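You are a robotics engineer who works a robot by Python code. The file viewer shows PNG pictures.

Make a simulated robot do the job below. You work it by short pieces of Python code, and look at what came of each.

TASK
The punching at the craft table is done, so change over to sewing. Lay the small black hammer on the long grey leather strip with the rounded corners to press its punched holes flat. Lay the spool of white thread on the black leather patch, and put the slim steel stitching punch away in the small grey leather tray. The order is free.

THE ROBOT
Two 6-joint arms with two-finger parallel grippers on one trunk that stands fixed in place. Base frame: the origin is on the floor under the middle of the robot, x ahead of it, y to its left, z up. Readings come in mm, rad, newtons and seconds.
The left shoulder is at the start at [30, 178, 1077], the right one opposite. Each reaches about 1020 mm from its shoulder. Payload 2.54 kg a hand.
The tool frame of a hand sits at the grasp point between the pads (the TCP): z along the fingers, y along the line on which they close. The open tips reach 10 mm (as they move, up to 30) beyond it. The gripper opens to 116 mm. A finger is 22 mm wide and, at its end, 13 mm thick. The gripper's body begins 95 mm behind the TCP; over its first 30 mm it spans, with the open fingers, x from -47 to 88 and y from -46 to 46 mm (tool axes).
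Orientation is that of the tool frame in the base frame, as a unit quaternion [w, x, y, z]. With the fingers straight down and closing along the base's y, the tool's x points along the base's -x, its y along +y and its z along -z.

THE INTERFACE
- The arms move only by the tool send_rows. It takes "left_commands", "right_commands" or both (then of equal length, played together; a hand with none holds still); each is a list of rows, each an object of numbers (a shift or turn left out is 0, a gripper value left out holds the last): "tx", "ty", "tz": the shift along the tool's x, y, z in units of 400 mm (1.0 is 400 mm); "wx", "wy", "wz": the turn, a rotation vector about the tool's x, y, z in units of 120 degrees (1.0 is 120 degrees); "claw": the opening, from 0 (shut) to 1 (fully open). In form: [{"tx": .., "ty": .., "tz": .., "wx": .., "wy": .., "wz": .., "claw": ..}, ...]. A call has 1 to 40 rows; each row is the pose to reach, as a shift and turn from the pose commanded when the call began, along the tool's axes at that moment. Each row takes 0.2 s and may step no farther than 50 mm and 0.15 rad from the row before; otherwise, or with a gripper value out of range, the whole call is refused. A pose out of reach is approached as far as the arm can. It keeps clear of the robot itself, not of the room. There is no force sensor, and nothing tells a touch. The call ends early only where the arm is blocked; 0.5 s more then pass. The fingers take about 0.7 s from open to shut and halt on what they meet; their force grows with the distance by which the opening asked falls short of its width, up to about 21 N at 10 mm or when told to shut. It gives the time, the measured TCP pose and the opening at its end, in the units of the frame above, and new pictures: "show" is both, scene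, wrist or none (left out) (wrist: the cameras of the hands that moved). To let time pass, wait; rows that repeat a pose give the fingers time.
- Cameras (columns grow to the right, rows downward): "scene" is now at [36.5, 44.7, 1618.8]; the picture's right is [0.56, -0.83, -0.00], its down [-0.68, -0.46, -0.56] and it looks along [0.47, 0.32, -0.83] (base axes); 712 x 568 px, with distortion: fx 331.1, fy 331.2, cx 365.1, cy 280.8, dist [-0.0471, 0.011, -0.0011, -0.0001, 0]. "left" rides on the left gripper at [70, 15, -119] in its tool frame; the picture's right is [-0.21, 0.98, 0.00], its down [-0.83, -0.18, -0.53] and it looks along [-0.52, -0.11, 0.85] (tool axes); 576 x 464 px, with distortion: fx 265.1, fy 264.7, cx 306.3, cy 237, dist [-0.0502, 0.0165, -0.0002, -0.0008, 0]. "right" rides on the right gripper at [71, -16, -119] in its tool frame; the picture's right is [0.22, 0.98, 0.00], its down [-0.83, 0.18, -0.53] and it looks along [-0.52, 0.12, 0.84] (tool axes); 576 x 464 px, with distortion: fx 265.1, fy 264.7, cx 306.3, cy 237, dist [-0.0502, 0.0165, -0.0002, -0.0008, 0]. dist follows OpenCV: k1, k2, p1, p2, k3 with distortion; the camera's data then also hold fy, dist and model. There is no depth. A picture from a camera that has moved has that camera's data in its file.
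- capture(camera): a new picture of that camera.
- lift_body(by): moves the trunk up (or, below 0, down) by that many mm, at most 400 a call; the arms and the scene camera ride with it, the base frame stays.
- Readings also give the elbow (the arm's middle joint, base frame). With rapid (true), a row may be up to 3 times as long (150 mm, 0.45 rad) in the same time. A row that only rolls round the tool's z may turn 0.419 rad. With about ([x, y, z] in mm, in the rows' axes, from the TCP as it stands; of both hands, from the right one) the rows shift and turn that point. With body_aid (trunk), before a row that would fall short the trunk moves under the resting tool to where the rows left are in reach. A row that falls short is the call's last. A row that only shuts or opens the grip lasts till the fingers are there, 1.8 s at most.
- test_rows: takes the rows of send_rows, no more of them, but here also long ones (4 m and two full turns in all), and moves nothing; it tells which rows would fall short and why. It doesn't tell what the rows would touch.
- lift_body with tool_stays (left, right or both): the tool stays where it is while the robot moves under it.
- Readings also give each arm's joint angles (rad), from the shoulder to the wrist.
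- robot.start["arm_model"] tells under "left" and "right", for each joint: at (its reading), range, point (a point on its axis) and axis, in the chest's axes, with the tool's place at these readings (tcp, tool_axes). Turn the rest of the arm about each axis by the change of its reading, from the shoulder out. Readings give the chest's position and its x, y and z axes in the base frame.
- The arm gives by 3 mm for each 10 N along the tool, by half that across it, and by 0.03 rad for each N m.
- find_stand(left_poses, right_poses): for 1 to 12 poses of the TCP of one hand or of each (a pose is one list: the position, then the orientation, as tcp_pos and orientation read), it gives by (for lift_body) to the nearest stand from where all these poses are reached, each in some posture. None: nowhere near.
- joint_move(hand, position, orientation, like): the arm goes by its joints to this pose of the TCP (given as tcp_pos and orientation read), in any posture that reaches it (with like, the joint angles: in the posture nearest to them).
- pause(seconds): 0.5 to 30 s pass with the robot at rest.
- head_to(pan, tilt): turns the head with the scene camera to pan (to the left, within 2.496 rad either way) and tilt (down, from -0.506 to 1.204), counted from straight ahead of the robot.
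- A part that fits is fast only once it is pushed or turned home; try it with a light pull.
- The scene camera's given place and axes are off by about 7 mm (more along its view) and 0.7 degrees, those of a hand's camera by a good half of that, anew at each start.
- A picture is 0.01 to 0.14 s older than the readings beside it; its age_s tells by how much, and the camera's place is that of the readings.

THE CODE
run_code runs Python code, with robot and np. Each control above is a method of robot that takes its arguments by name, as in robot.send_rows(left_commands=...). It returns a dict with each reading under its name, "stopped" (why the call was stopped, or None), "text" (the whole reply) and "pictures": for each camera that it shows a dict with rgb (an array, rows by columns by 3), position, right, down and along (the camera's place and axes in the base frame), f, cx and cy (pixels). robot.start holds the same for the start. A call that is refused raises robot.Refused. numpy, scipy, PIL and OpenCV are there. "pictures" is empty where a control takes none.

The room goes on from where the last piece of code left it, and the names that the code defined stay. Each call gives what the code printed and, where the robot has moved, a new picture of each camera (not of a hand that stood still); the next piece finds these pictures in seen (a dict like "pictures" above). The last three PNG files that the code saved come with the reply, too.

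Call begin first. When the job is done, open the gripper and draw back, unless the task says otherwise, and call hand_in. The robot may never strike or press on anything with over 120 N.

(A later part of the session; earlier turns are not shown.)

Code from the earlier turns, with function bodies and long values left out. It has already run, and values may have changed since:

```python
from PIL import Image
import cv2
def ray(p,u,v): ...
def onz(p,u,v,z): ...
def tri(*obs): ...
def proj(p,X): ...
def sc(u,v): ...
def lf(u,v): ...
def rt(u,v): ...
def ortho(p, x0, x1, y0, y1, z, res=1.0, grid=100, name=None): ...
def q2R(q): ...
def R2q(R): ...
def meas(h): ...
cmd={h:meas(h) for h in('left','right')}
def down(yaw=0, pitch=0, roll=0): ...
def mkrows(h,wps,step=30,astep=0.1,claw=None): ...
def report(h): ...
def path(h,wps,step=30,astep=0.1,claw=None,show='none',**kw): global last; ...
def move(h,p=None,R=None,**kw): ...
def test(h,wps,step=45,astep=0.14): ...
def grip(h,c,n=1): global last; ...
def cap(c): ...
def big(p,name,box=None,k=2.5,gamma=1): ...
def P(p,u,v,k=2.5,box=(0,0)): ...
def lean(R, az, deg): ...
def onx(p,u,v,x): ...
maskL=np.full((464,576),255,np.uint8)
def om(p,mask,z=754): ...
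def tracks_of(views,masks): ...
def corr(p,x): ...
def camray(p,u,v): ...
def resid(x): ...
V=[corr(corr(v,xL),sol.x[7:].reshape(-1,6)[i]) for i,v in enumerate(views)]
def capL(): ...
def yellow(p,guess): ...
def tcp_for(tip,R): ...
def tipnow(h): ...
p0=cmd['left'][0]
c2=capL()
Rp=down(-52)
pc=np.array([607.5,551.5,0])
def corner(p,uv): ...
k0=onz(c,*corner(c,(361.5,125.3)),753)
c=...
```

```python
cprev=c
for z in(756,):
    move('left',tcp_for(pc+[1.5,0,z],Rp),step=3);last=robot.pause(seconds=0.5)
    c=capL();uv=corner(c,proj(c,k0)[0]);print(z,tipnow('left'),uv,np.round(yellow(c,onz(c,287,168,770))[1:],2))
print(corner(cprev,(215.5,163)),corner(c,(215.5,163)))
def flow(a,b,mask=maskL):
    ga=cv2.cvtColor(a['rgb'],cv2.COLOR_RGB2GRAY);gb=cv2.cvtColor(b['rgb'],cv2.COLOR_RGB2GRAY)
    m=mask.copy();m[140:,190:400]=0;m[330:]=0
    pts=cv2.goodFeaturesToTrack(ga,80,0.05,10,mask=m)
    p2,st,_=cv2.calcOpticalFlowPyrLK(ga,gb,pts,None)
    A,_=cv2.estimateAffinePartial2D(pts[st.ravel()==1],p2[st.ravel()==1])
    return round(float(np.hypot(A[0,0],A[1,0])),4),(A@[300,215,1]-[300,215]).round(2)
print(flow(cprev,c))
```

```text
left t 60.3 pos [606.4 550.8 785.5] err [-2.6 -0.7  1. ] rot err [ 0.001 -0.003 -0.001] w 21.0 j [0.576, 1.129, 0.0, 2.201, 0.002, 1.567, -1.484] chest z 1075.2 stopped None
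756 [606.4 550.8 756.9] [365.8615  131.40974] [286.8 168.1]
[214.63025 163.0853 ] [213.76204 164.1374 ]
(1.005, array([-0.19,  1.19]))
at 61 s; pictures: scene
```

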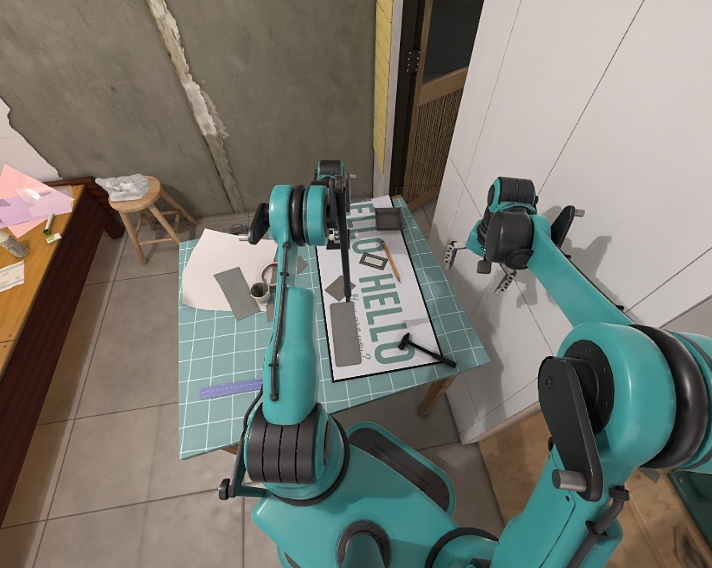

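```python
for z in(754.5,753):
    cprev=c
    move('left',tcp_for(pc+[1.5,0,z],Rp),step=3);last=robot.pause(seconds=0.5)
    c=capL();f=flow(cprev,c);print(z,tipnow('left'),f,np.round(yellow(c,onz(c,287,168,770))[1:],2))
    if f[0]<1.003:break
big(c,'a.png',(170,100,450,340),4)
```

```text
left t 61.4 pos [607.7 551.5 784.3] err [-1.3  0.   1.3] rot err [ 0.001 -0.003 -0.001] w 21.0 j [0.574, 1.131, 0.0, 2.203, 0.002, 1.567, -1.482] chest z 1075.3 stopped None
754.5 [607.8 551.3 755.8] (1.0074, array([-0.44, -0.62])) [286.89 167.87]
left t 62.3 pos [607.7 551.4 784.1] err [-1.3 -0.1  2.6] rot err [ 0.001 -0.003 -0.001] w 21.0 j [0.574, 1.133, 0.0, 2.203, 0.002, 1.567, -1.482] chest z 1075.3 stopped None
753 [607.3 551.5 756.3] (1.002, array([0.  , 0.98])) [286.85 168.15]
at 63 s; pictures: scene, a.png
```

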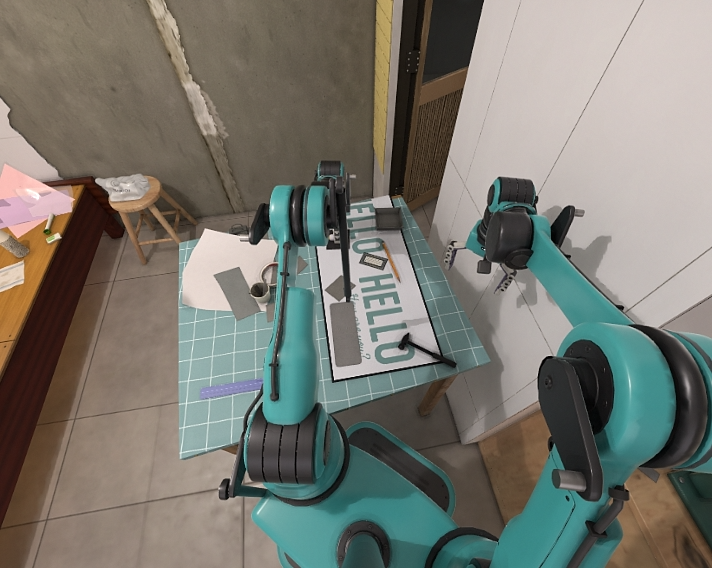

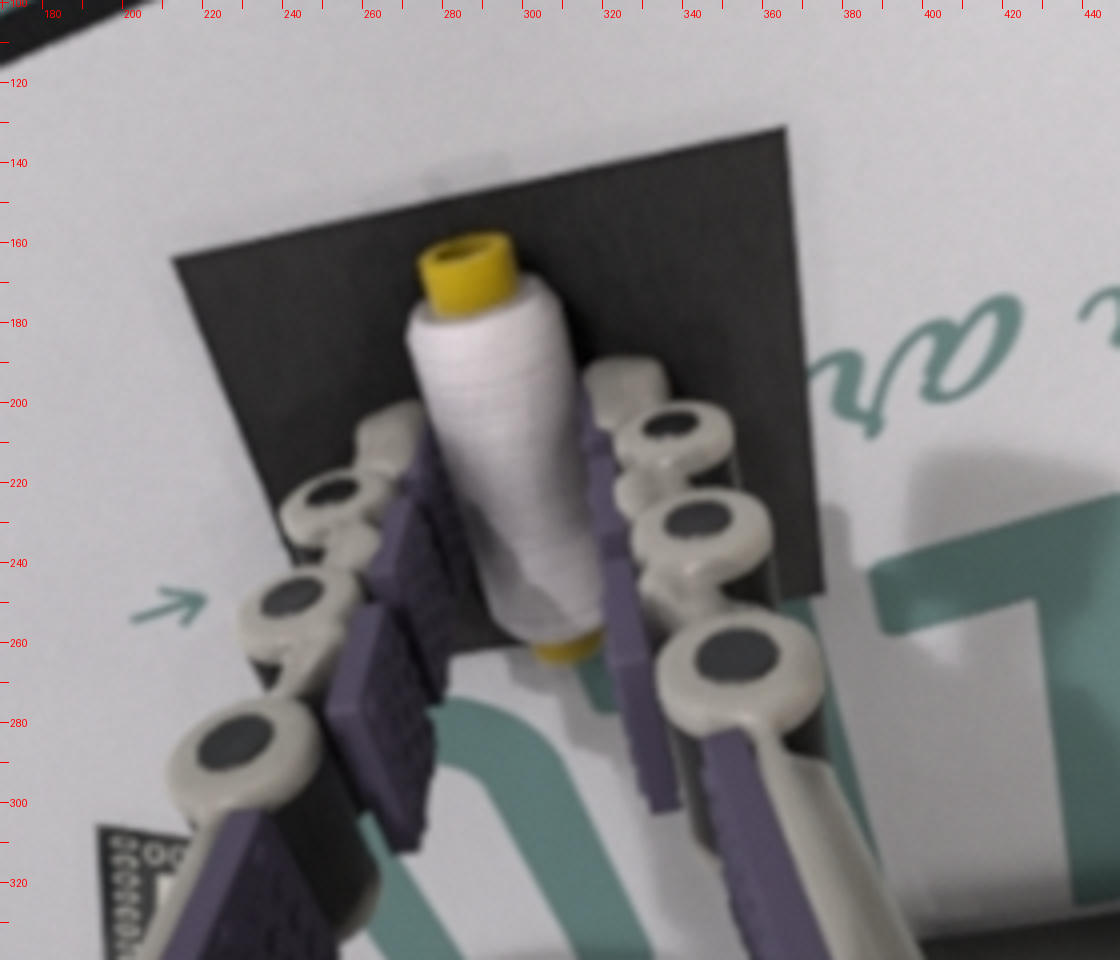

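```python
move('left',tcp_for(pc+[1.5,0,754],Rp))
last=robot.send_rows(left_commands=[{'claw':w/116} for w in(17,17,21,21,25,25,29,29,33,37,40)]);report('left')
robot.pause(seconds=1.0)
c=capL();big(c,'a.png',(170,100,450,340),4)
```

```text
left t 63.1 pos [607.3 551.6 784.9] err [-1.7  0.1  2.4] rot err [ 0.001 -0.003 -0.001] w 21.0 j [0.576, 1.134, 0.0, 2.203, 0.002, 1.567, -1.484] chest z 1075.3 stopped None
left t 66.8 pos [607.4 551.7 784.8] err [-1.6  0.2  2.3] rot err [ 0.003 -0.004 -0.001] w 39.8 j [0.576, 1.134, 0.0, 2.201, 0.003, 1.569, -1.484] chest z 1075.3 stopped None
at 68 s; pictures: scene, left, a.png
```

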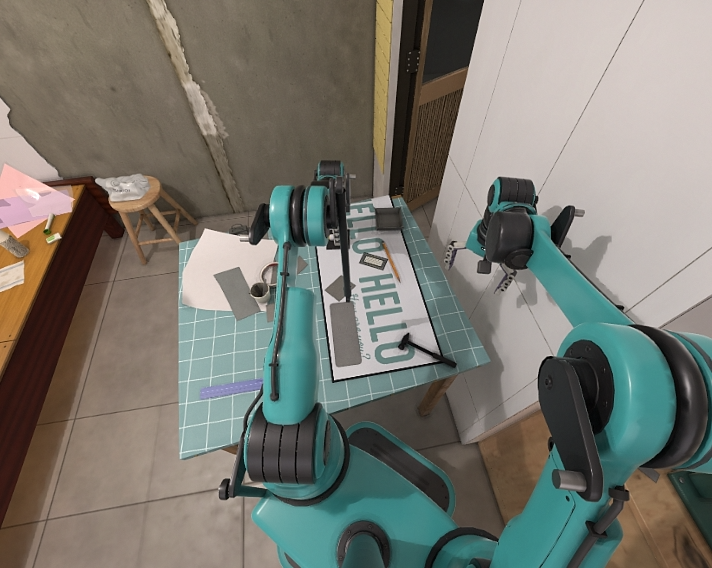

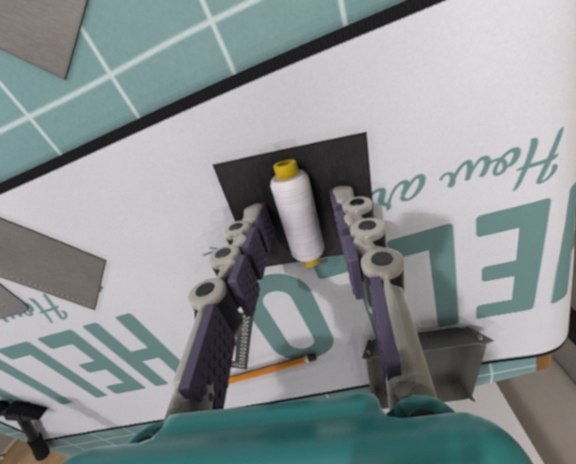

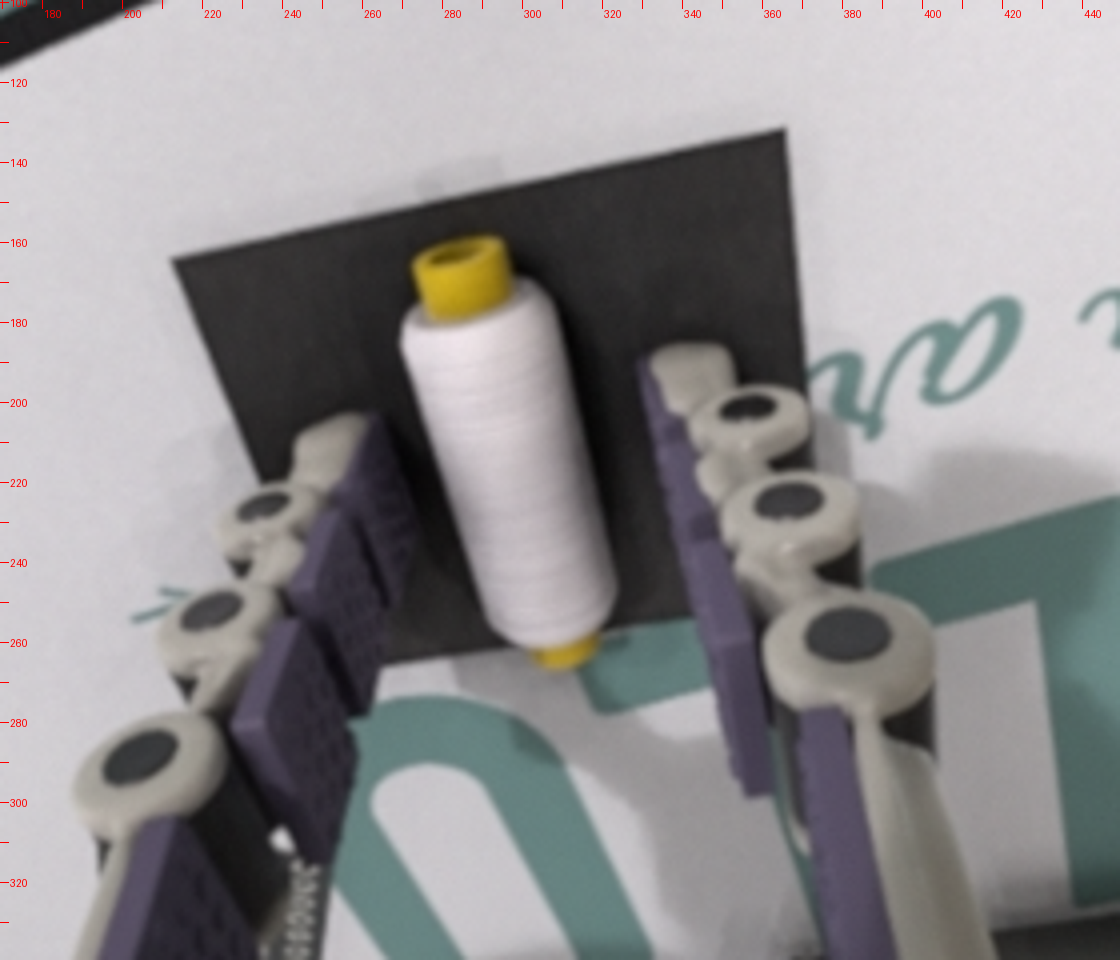

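```python
path('left',[(tcp_for(pc+[1.5,0,775],Rp),Rp)],step=7)
path('left',[(tcp_for(pc+[1.5,0,840],Rp),Rp)],step=25)
robot.pause(seconds=0.5);cs=capL()
Rq=down(-20.5,3)
pp=np.array([571,698.5,0])
test('left',[(tcp_for(pp+[0,0,840],Rq),Rq),(tcp_for(pp+[0,0,748],Rq),Rq)])
path('left',[(tcp_for(pp+[0,0,840],Rq),Rq),(tcp_for(pp+[0,0,785],Rq),Rq)],step=25,claw=34/116)
robot.pause(seconds=0.5);cq=capL();print(tipnow('left'))
big(cq,'a.png',(200,100,400,300),6)
ims=[np.array(ortho(v,520,630,650,750,z,0.2,grid=10)) for v,z in((cq,752),(V[3],752),(V[10],752))]
Image.fromarray(np.hstack(ims)).save('b.png')
```

```text
left t 68.9 pos [607.7 552.6 804.9] err [-1.3  1.1  1.4] rot err [ 0.003 -0.004 -0.001] w 39.8 j [0.576, 1.096, 0.0, 2.169, 0.003, 1.571, -1.484] chest z 1075.3 stopped None
left t 70.1 pos [607.7 552.1 869.7] err [-1.3  0.6  1.2] rot err [ 0.003 -0.004 -0.001] w 39.8 j [0.576, 0.988, 0.0, 2.054, 0.003, 1.571, -1.484] chest z 1075.2 stopped None
every row is in reach
left t 73.2 pos [567.6 699.4 814.8] err [-2.   0.4  1.3] rot err [-0.001  0.004 -0.002] w 34.1 j [0.785, 1.258, 0.0, 1.951, 0.045, 1.546, -1.141] chest z 1074.6 stopped None
[568.9 698.9 786.3]
at 74 s; pictures: scene, left, a.png, b.png
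```

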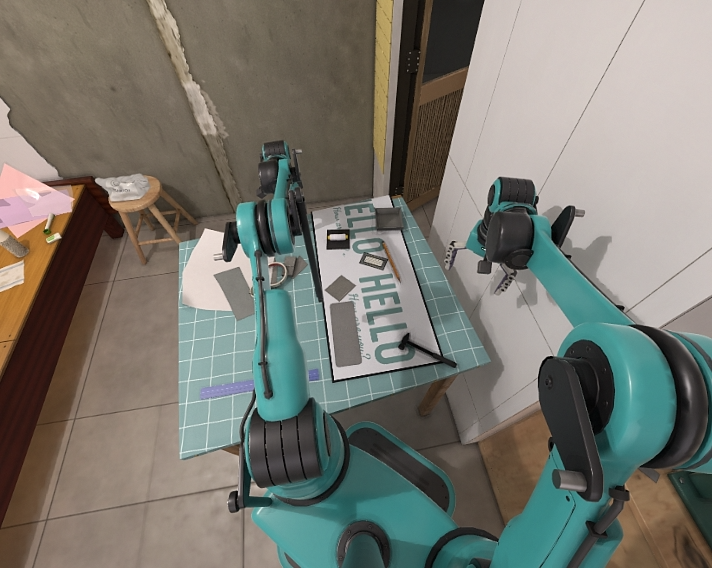

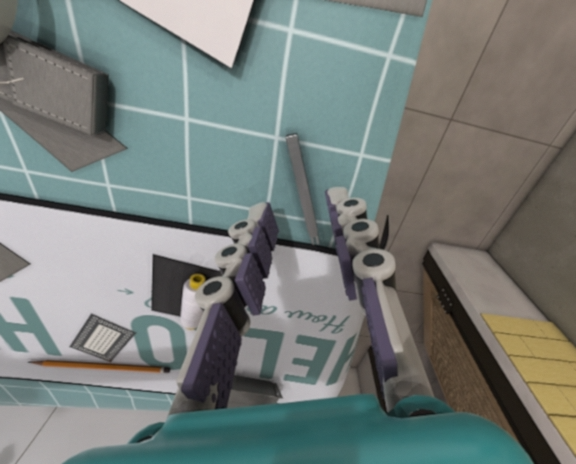

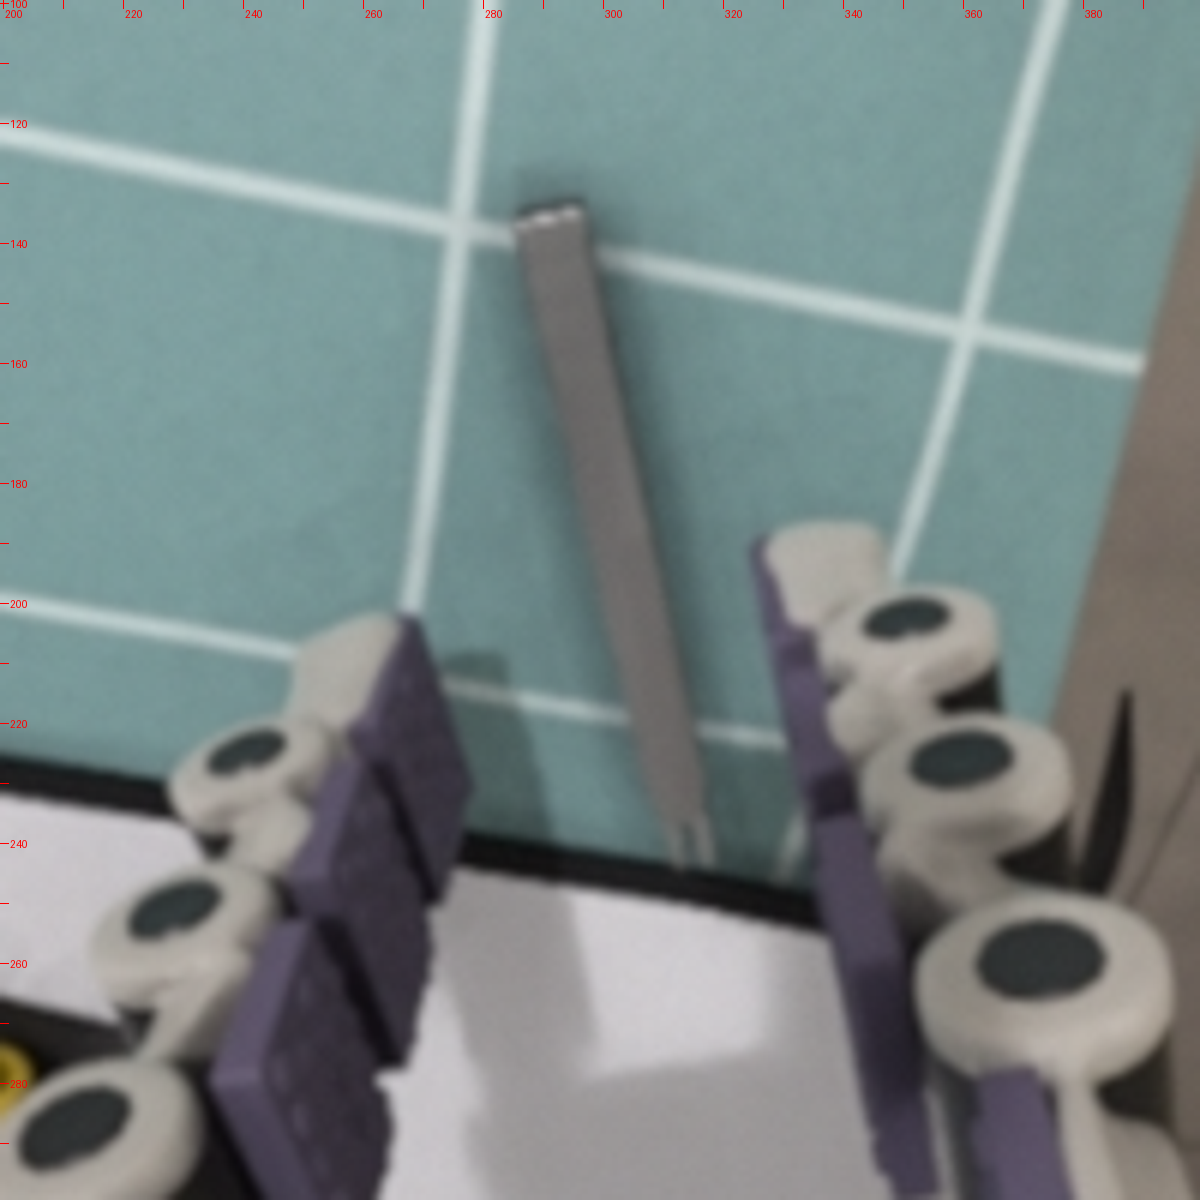

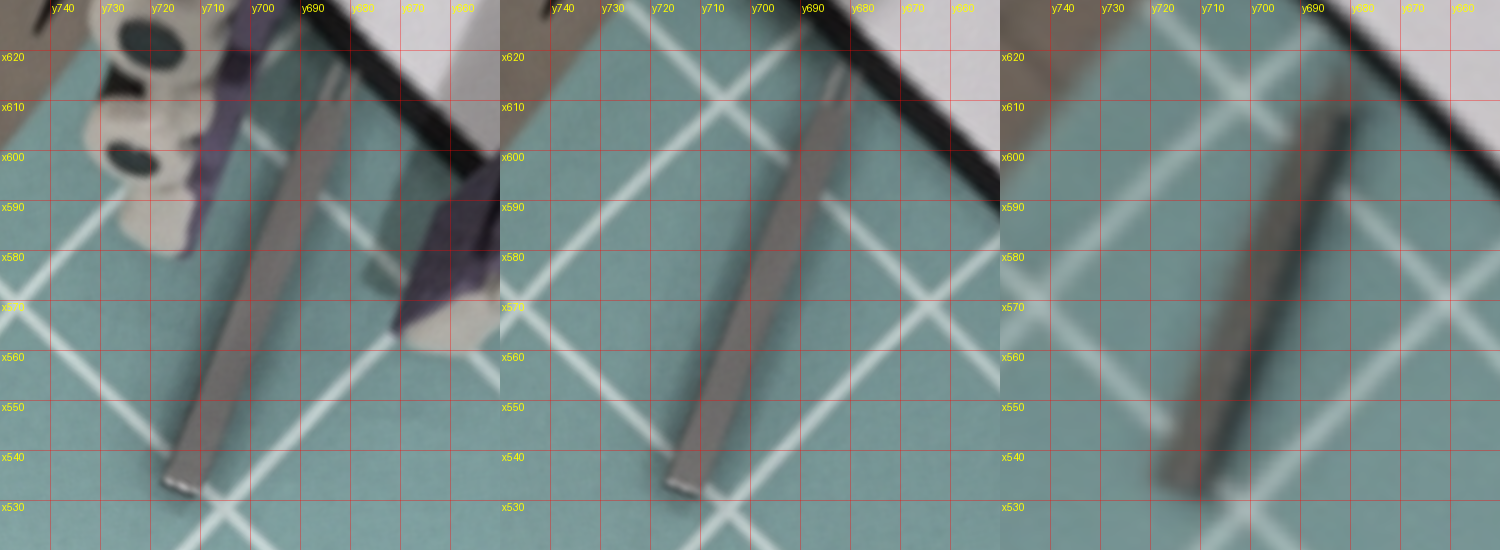

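```python
Rq=down(-21,2)
pp=np.array([573.5+1.8,697.8,0])
path('left',[(tcp_for(pp+[0,0,760],Rq),Rq)],step=8,claw=24/116)
last=robot.pause(seconds=0.5);c=capL();print(tipnow('left'))
for z in(754,751.5,750,748.5,747):
    cprev=c
    move('left',tcp_for(pp+[0,0,z],Rq),step=3);last=robot.pause(seconds=0.5)
    c=capL();f=flow(cprev,c);print(z,tipnow('left'),f)
    if f[0]<1.003:break
big(c,'a.png',(200,120,400,320),6)
```

```text
left t 74.9 pos [572.1 698.6 790.4] err [-2.3  0.4  1.9] rot err [-0.001 -0.006 -0.004] w 24.1 j [0.777, 1.312, 0.0, 1.97, 0.037, 1.548, -1.143] chest z 1074.6 stopped None
[573.3 698.1 761.7]
left t 76.2 pos [573.7 698.3 784.9] err [-0.7  0.1  2.4] rot err [-0.001 -0.006 -0.004] w 24.1 j [0.777, 1.325, 0.0, 1.974, 0.037, 1.548, -1.143] chest z 1074.5 stopped None
754 [574.8 697.9 756.3] (1.0284, array([-0.97,  4.48]))
left t 77.3 pos [572.  697.9 783.5] err [-2.4 -0.3  3.5] rot err [-0.001 -0.006 -0.004] w 24.1 j [0.777, 1.326, 0.0, 1.981, 0.037, 1.548, -1.141] chest z 1074.6 stopped None
751.5 [573.1 697.4 754.8] (1.0166, array([1.9 , 1.38]))
left t 78.3 pos [573.3 697.3 780.9] err [-1.1 -0.9  2.4] rot err [-0.001 -0.006 -0.004] w 24.1 j [0.777, 1.33, 0.0, 1.981, 0.037, 1.548, -1.141] chest z 1074.6 stopped None
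750 [574.5 696.9 752.2] (1.0085, array([-0.95,  1.36]))
left t 79.8 pos [573.2 697.5 779.7] err [-1.2 -0.7  2.7] rot err [-0.002  0.001 -0.   ] w 24.1 j [0.775, 1.335, 0.0, 1.981, 0.031, 1.55, -1.14] chest z 1074.6 stopped None
748.5 [574.2 697.3 751.2] (1.0023, array([0.54, 1.58]))
at 80 s; pictures: scene, left, a.png
```

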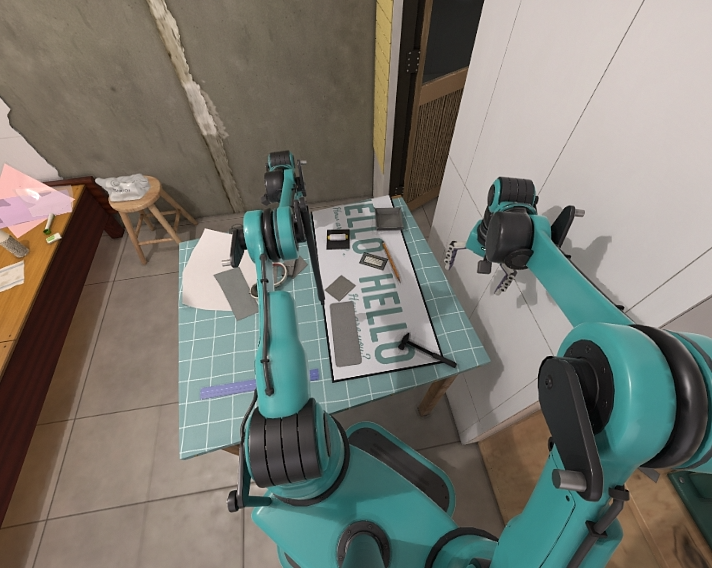

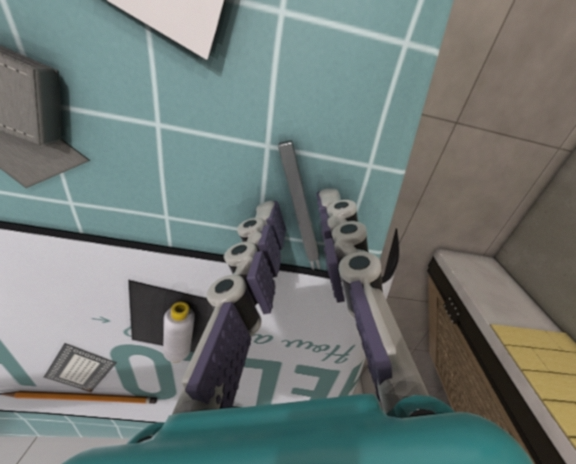

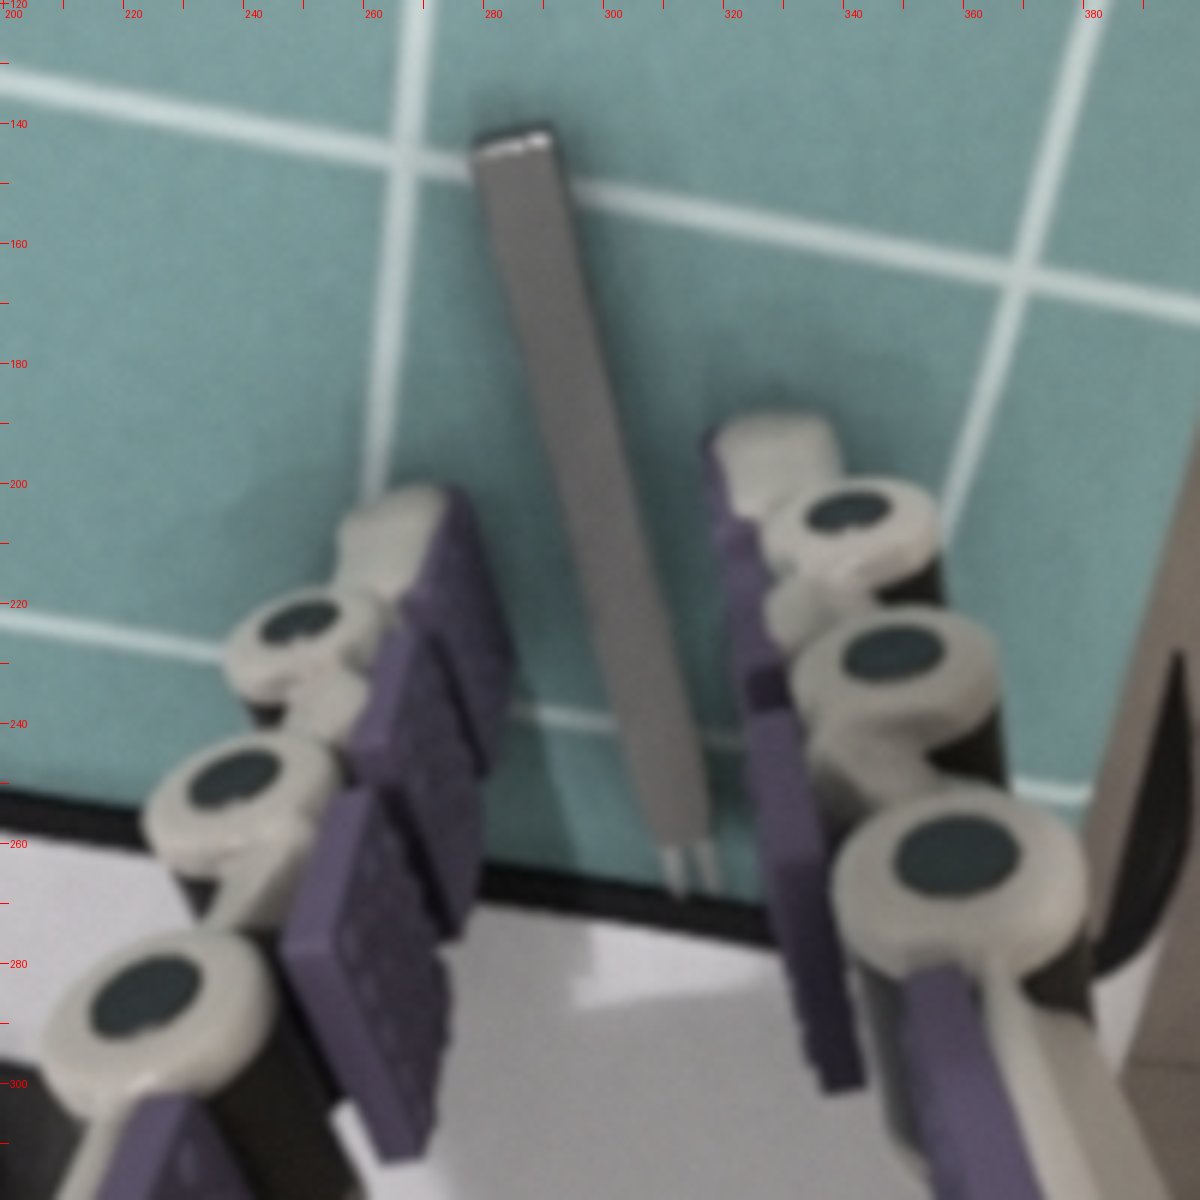

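```python
for z in(747.3,):
    cprev=c
    move('left',tcp_for(pp+[0,0,z],Rq),step=3);last=robot.pause(seconds=0.5)
    c=capL();f=flow(cprev,c);print(z,tipnow('left'),f)
big(c,'a.png',(200,120,400,320),6)
```

```text
left t 80.7 pos [573.2 697.6 779.7] err [-1.2 -0.6  3.9] rot err [-0.003 -0.001 -0.002] w 24.1 j [0.775, 1.339, 0.0, 1.977, 0.031, 1.552, -1.14] chest z 1074.6 stopped None
747.3 [574.1 697.2 751.1] (0.9992, array([-0.16, -0.12]))
at 81 s; pictures: scene, a.png
```

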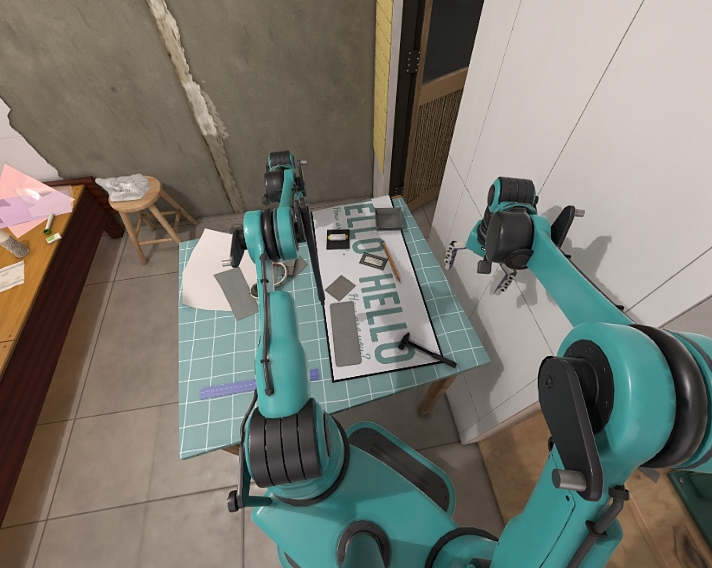

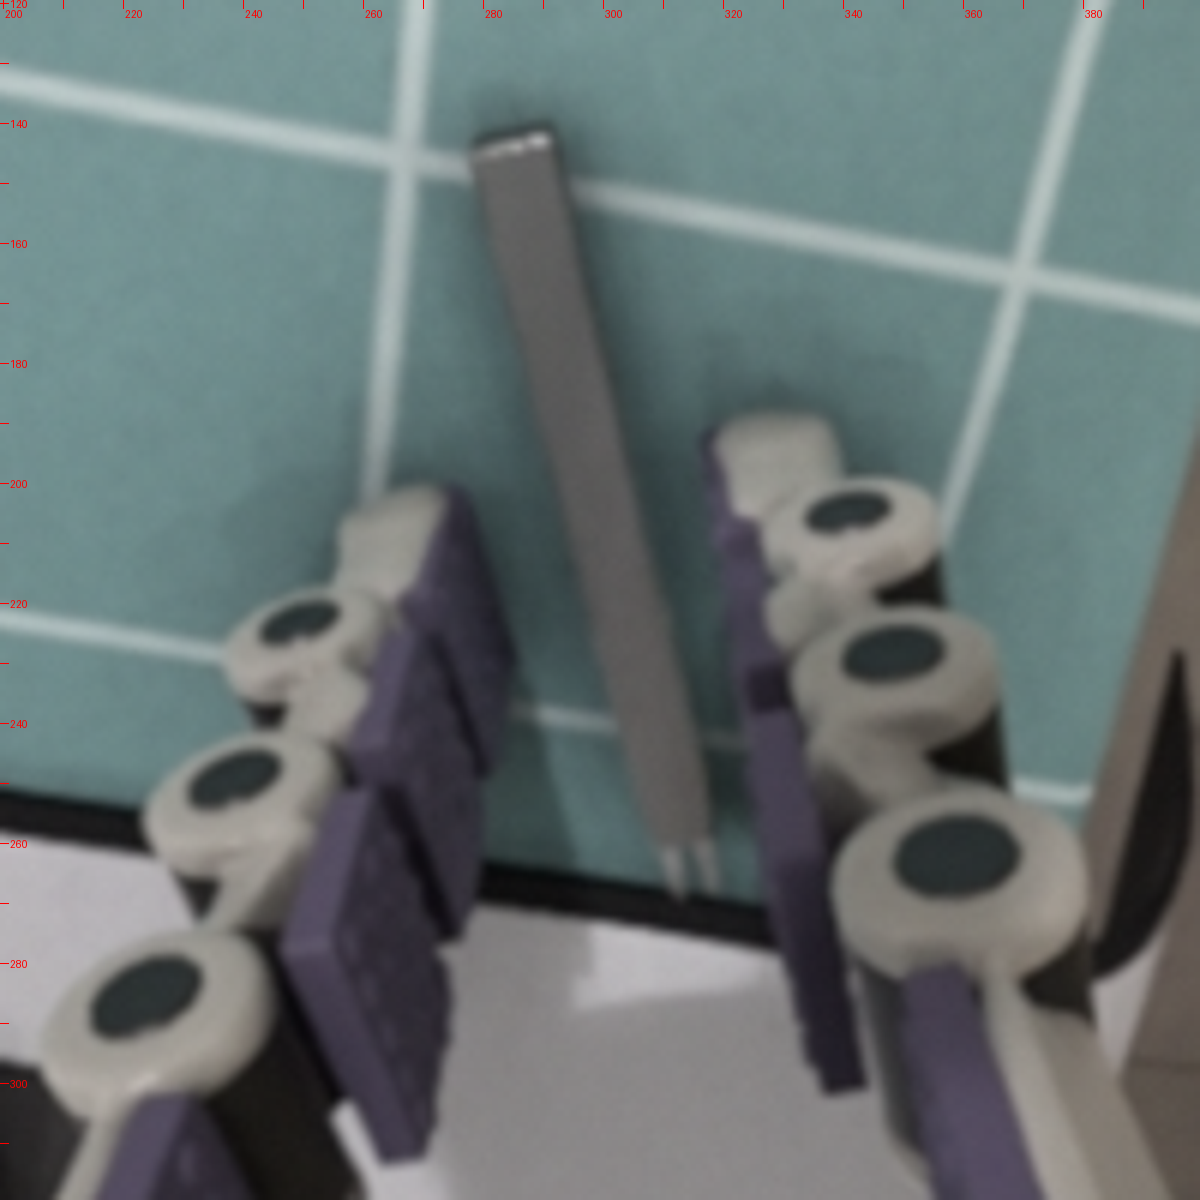

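```python
move('left',tcp_for(pp+[0,0,749.2],Rq))
last=robot.send_rows(left_commands=[{'claw':w/116} for w in(20,16,12,8,4,1,1,1)]);report('left')
c1=capL();print(tipnow('left'))
p0=cmd['left'][0]
path('left',[(p0+[0,0,15],None)],step=4)
robot.pause(seconds=0.5);c2=capL()
big(c1,'a.png',(200,120,400,320),4);big(c2,'b.png',(200,120,400,320),4)
```

```text
left t 81.7 pos [573.2 697.6 779.7] err [-1.2 -0.6  2. ] rot err [ 0.     0.002 -0.   ] w 24.1 j [0.775, 1.34, 0.0, 1.976, 0.031, 1.553, -1.14] chest z 1076.0 stopped None
left t 88.7 pos [572.6 697.9 779.9] err [-1.8 -0.3  2.2] rot err [ 0.     0.002 -0.   ] w 8.0 j [0.775, 1.339, 0.0, 1.977, 0.031, 1.553, -1.14] chest z 1076.1 stopped None
[573.5 697.6 751.4]
left t 89.9 pos [572.1 698.4 795.6] err [-2.3  0.2  2.9] rot err [ 0.     0.002 -0.   ] w 8.0 j [0.775, 1.311, 0.0, 1.96, 0.031, 1.553, -1.14] chest z 1076.1 stopped None
at 90 s; pictures: scene, left, a.png, b.png
```

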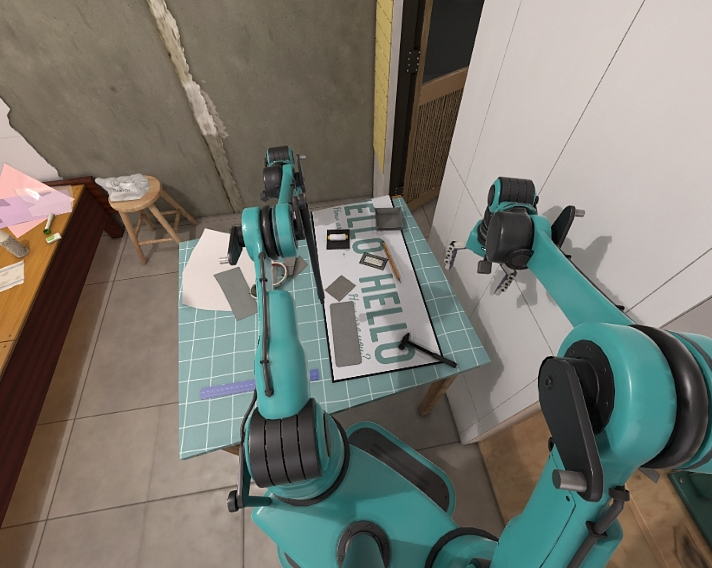

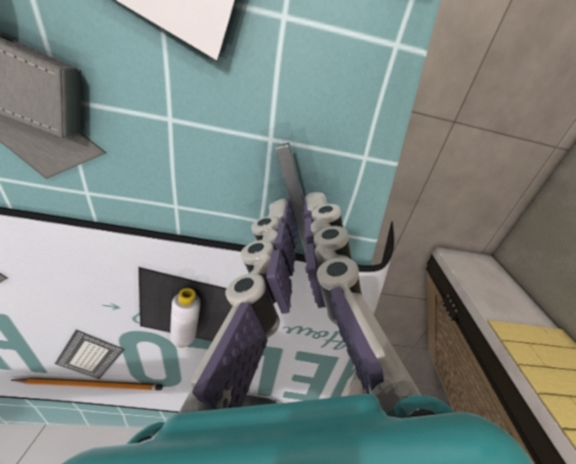

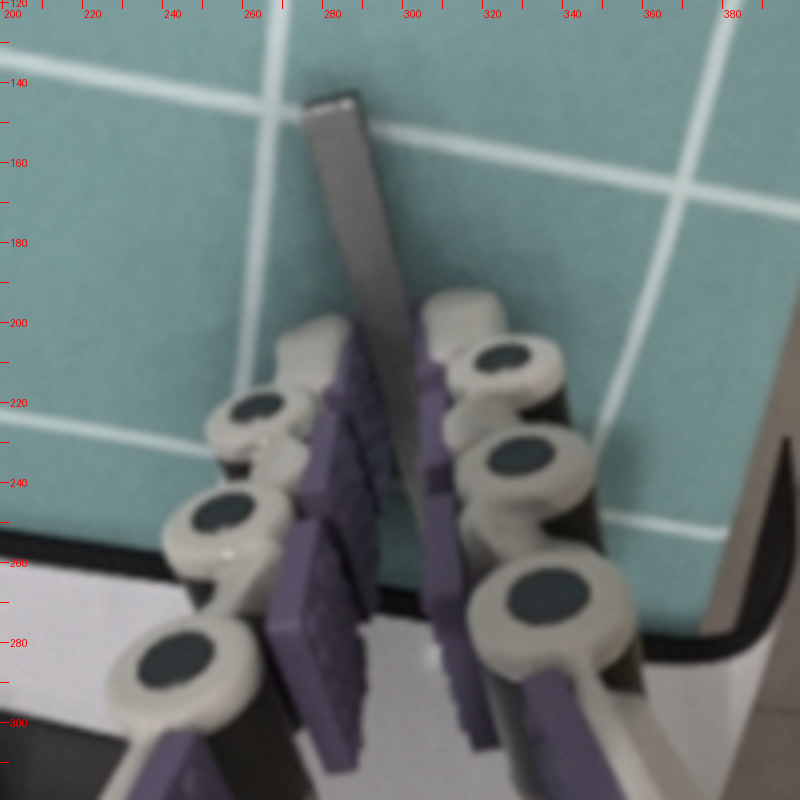

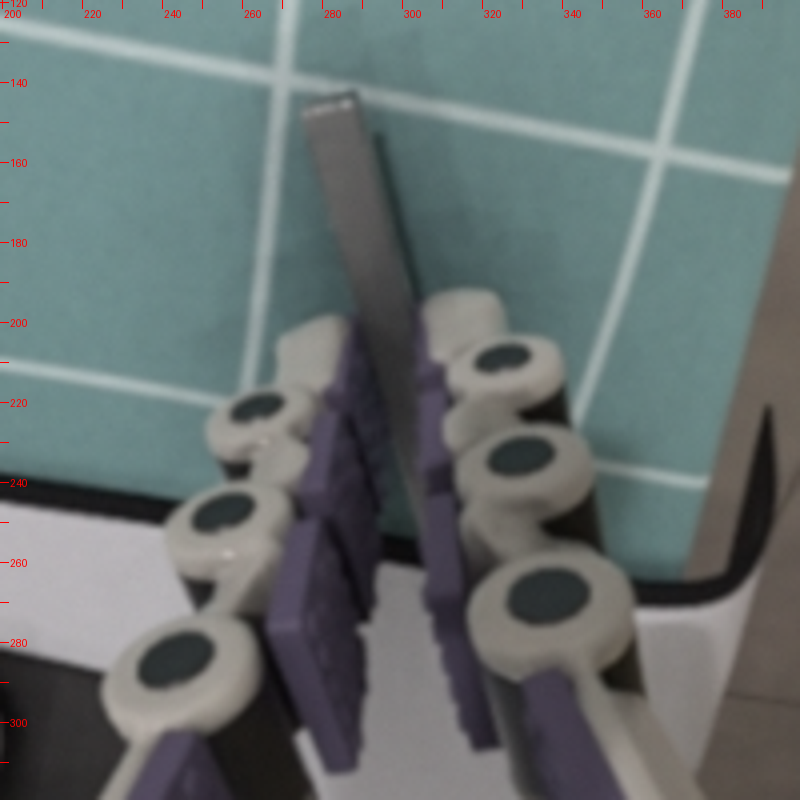

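```python
path('left',[(cmd['left'][0]+[0,0,70],None)],step=15)
Rt=lean(down(-100,2),-10,8)
tc=np.array([775,453,0.])
test('left',[(tcp_for(tc+[0,0,835],Rt),Rt),(tcp_for(tc+[0,0,754],Rt),Rt)])
path('left',[(tcp_for(tc+[-10,0,835],Rt),Rt)],step=20,astep=0.09)
robot.pause(seconds=0.5);ca=capL()
path('left',[(tcp_for(tc+[0,0,795],Rt),Rt)],step=12)
robot.pause(seconds=0.5);cb=capL();print(tipnow('left'))
big(cb,'a.png',(170,80,450,340),4)
ims=[np.array(ortho(v,700,850,380,530,z,0.3,grid=20)) for z in (756,775) for v in(ca,cb,c2 if False else cs)]
Image.fromarray(np.vstack([np.hstack(ims[:2]),np.hstack(ims[3:5])])).save('b.png')
```

```text
left t 92.0 pos [573.6 698.6 865.1] err [-0.8  0.4  2.4] rot err [ 0.     0.002 -0.   ] w 8.0 j [0.775, 1.204, 0.0, 1.847, 0.031, 1.553, -1.141] chest z 1076.0 stopped None
every row is in reach
left t 95.8 pos [760.1 454.  864.4] err [-1.2 -0.7  1.2] rot err [-0.004 -0.002  0.   ] w 8.0 j [0.396, 1.239, 0.0, 1.817, 0.108, 1.466, -2.152] chest z 1075.5 stopped None
left t 97.5 pos [769.  454.4 825.7] err [-2.3 -0.3  2.5] rot err [-0.    -0.001 -0.002] w 8.0 j [0.391, 1.349, 0.0, 1.826, 0.106, 1.47, -2.143] chest z 1075.4 stopped None
[772.7 452.7 797.5]
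at 98 s; pictures: scene, left, a.png, b.png
```

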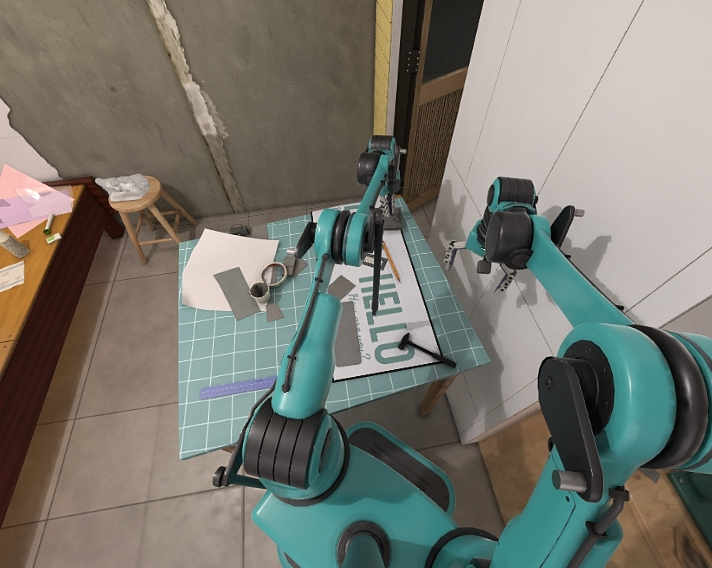

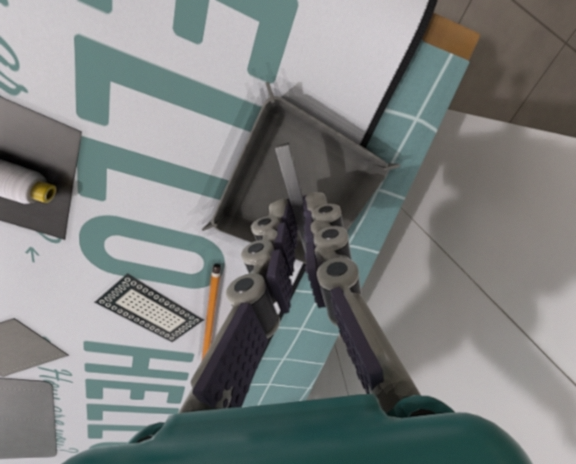

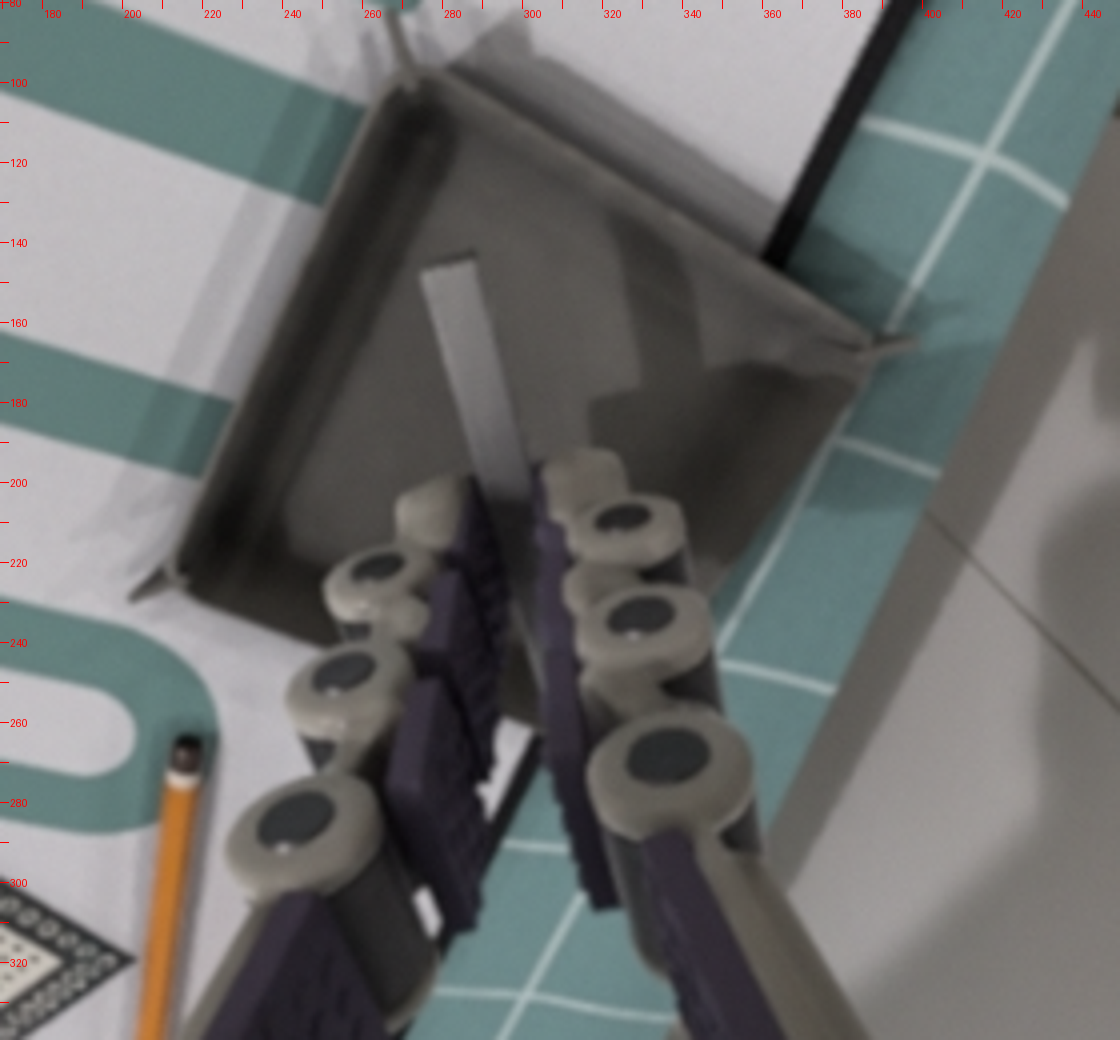

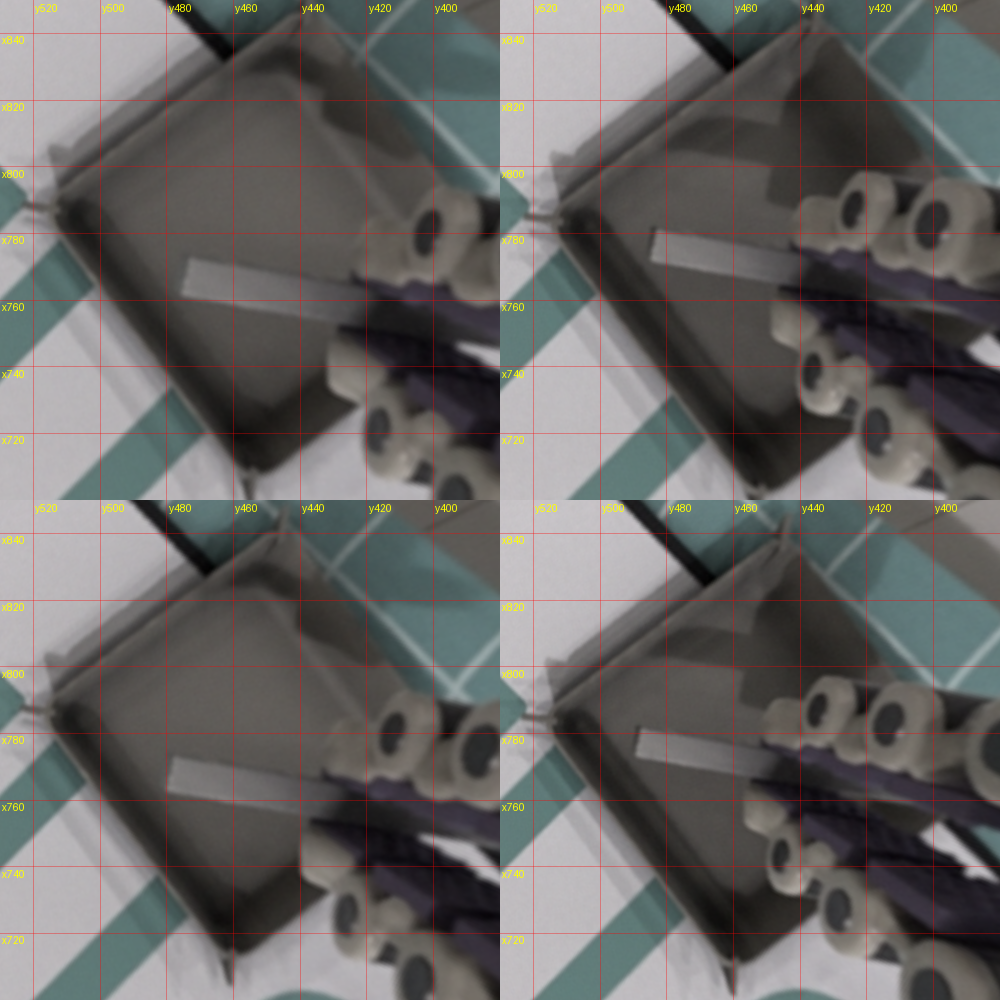

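```python
tc=np.array([777,452.3,0.])
path('left',[(tcp_for(tc+[0,0,766],Rt),Rt)],step=7)
last=robot.pause(seconds=0.5);c=capL();print(tipnow('left'))
big(c,'a.png',(170,80,450,340),4)
for z in(762,759.5,758):
    cprev=c
    move('left',tcp_for(tc+[0,0,z],Rt),step=3);last=robot.pause(seconds=0.5)
    c=capL();f=flow(cprev,c);print(z,tipnow('left'),f)
    if f[0]<1.003:break
big(c,'b.png',(170,80,450,340),4)
```

```text
left t 99.5 pos [771.1 454.8 796. ] err [-2.2  0.8  1.8] rot err [-0.    -0.001 -0.002] w 8.0 j [0.389, 1.407, 0.0, 1.855, 0.106, 1.468, -2.142] chest z 1075.4 stopped None
[774.8 453.4 767.6]
left t 100.8 pos [771.  454.7 792. ] err [-2.3  0.7  1.8] rot err [-0.    -0.001 -0.002] w 8.0 j [0.389, 1.415, 0.0, 1.859, 0.106, 1.468, -2.143] chest z 1075.4 stopped None
762 [774.7 453.1 763.8] (1.0191, array([1.12, 3.28]))
left t 101.9 pos [771.9 453.4 789.9] err [-1.4 -0.6  2.2] rot err [-0.002 -0.002 -0.002] w 8.0 j [0.389, 1.415, 0.0, 1.864, 0.106, 1.468, -2.143] chest z 1075.4 stopped None
759.5 [775.6 451.7 761.6] (1.0152, array([1.01, 1.52]))
left t 103.1 pos [771.5 454.5 786.6] err [-1.8  0.5  0.4] rot err [-0.    -0.001 -0.002] w 8.0 j [0.391, 1.422, 0.0, 1.862, 0.106, 1.468, -2.143] chest z 1075.5 stopped None
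758 [775.4 452.9 758.2] (1.0069, array([-0.25,  2.5 ]))
at 104 s; pictures: scene, left, a.png, b.png
```

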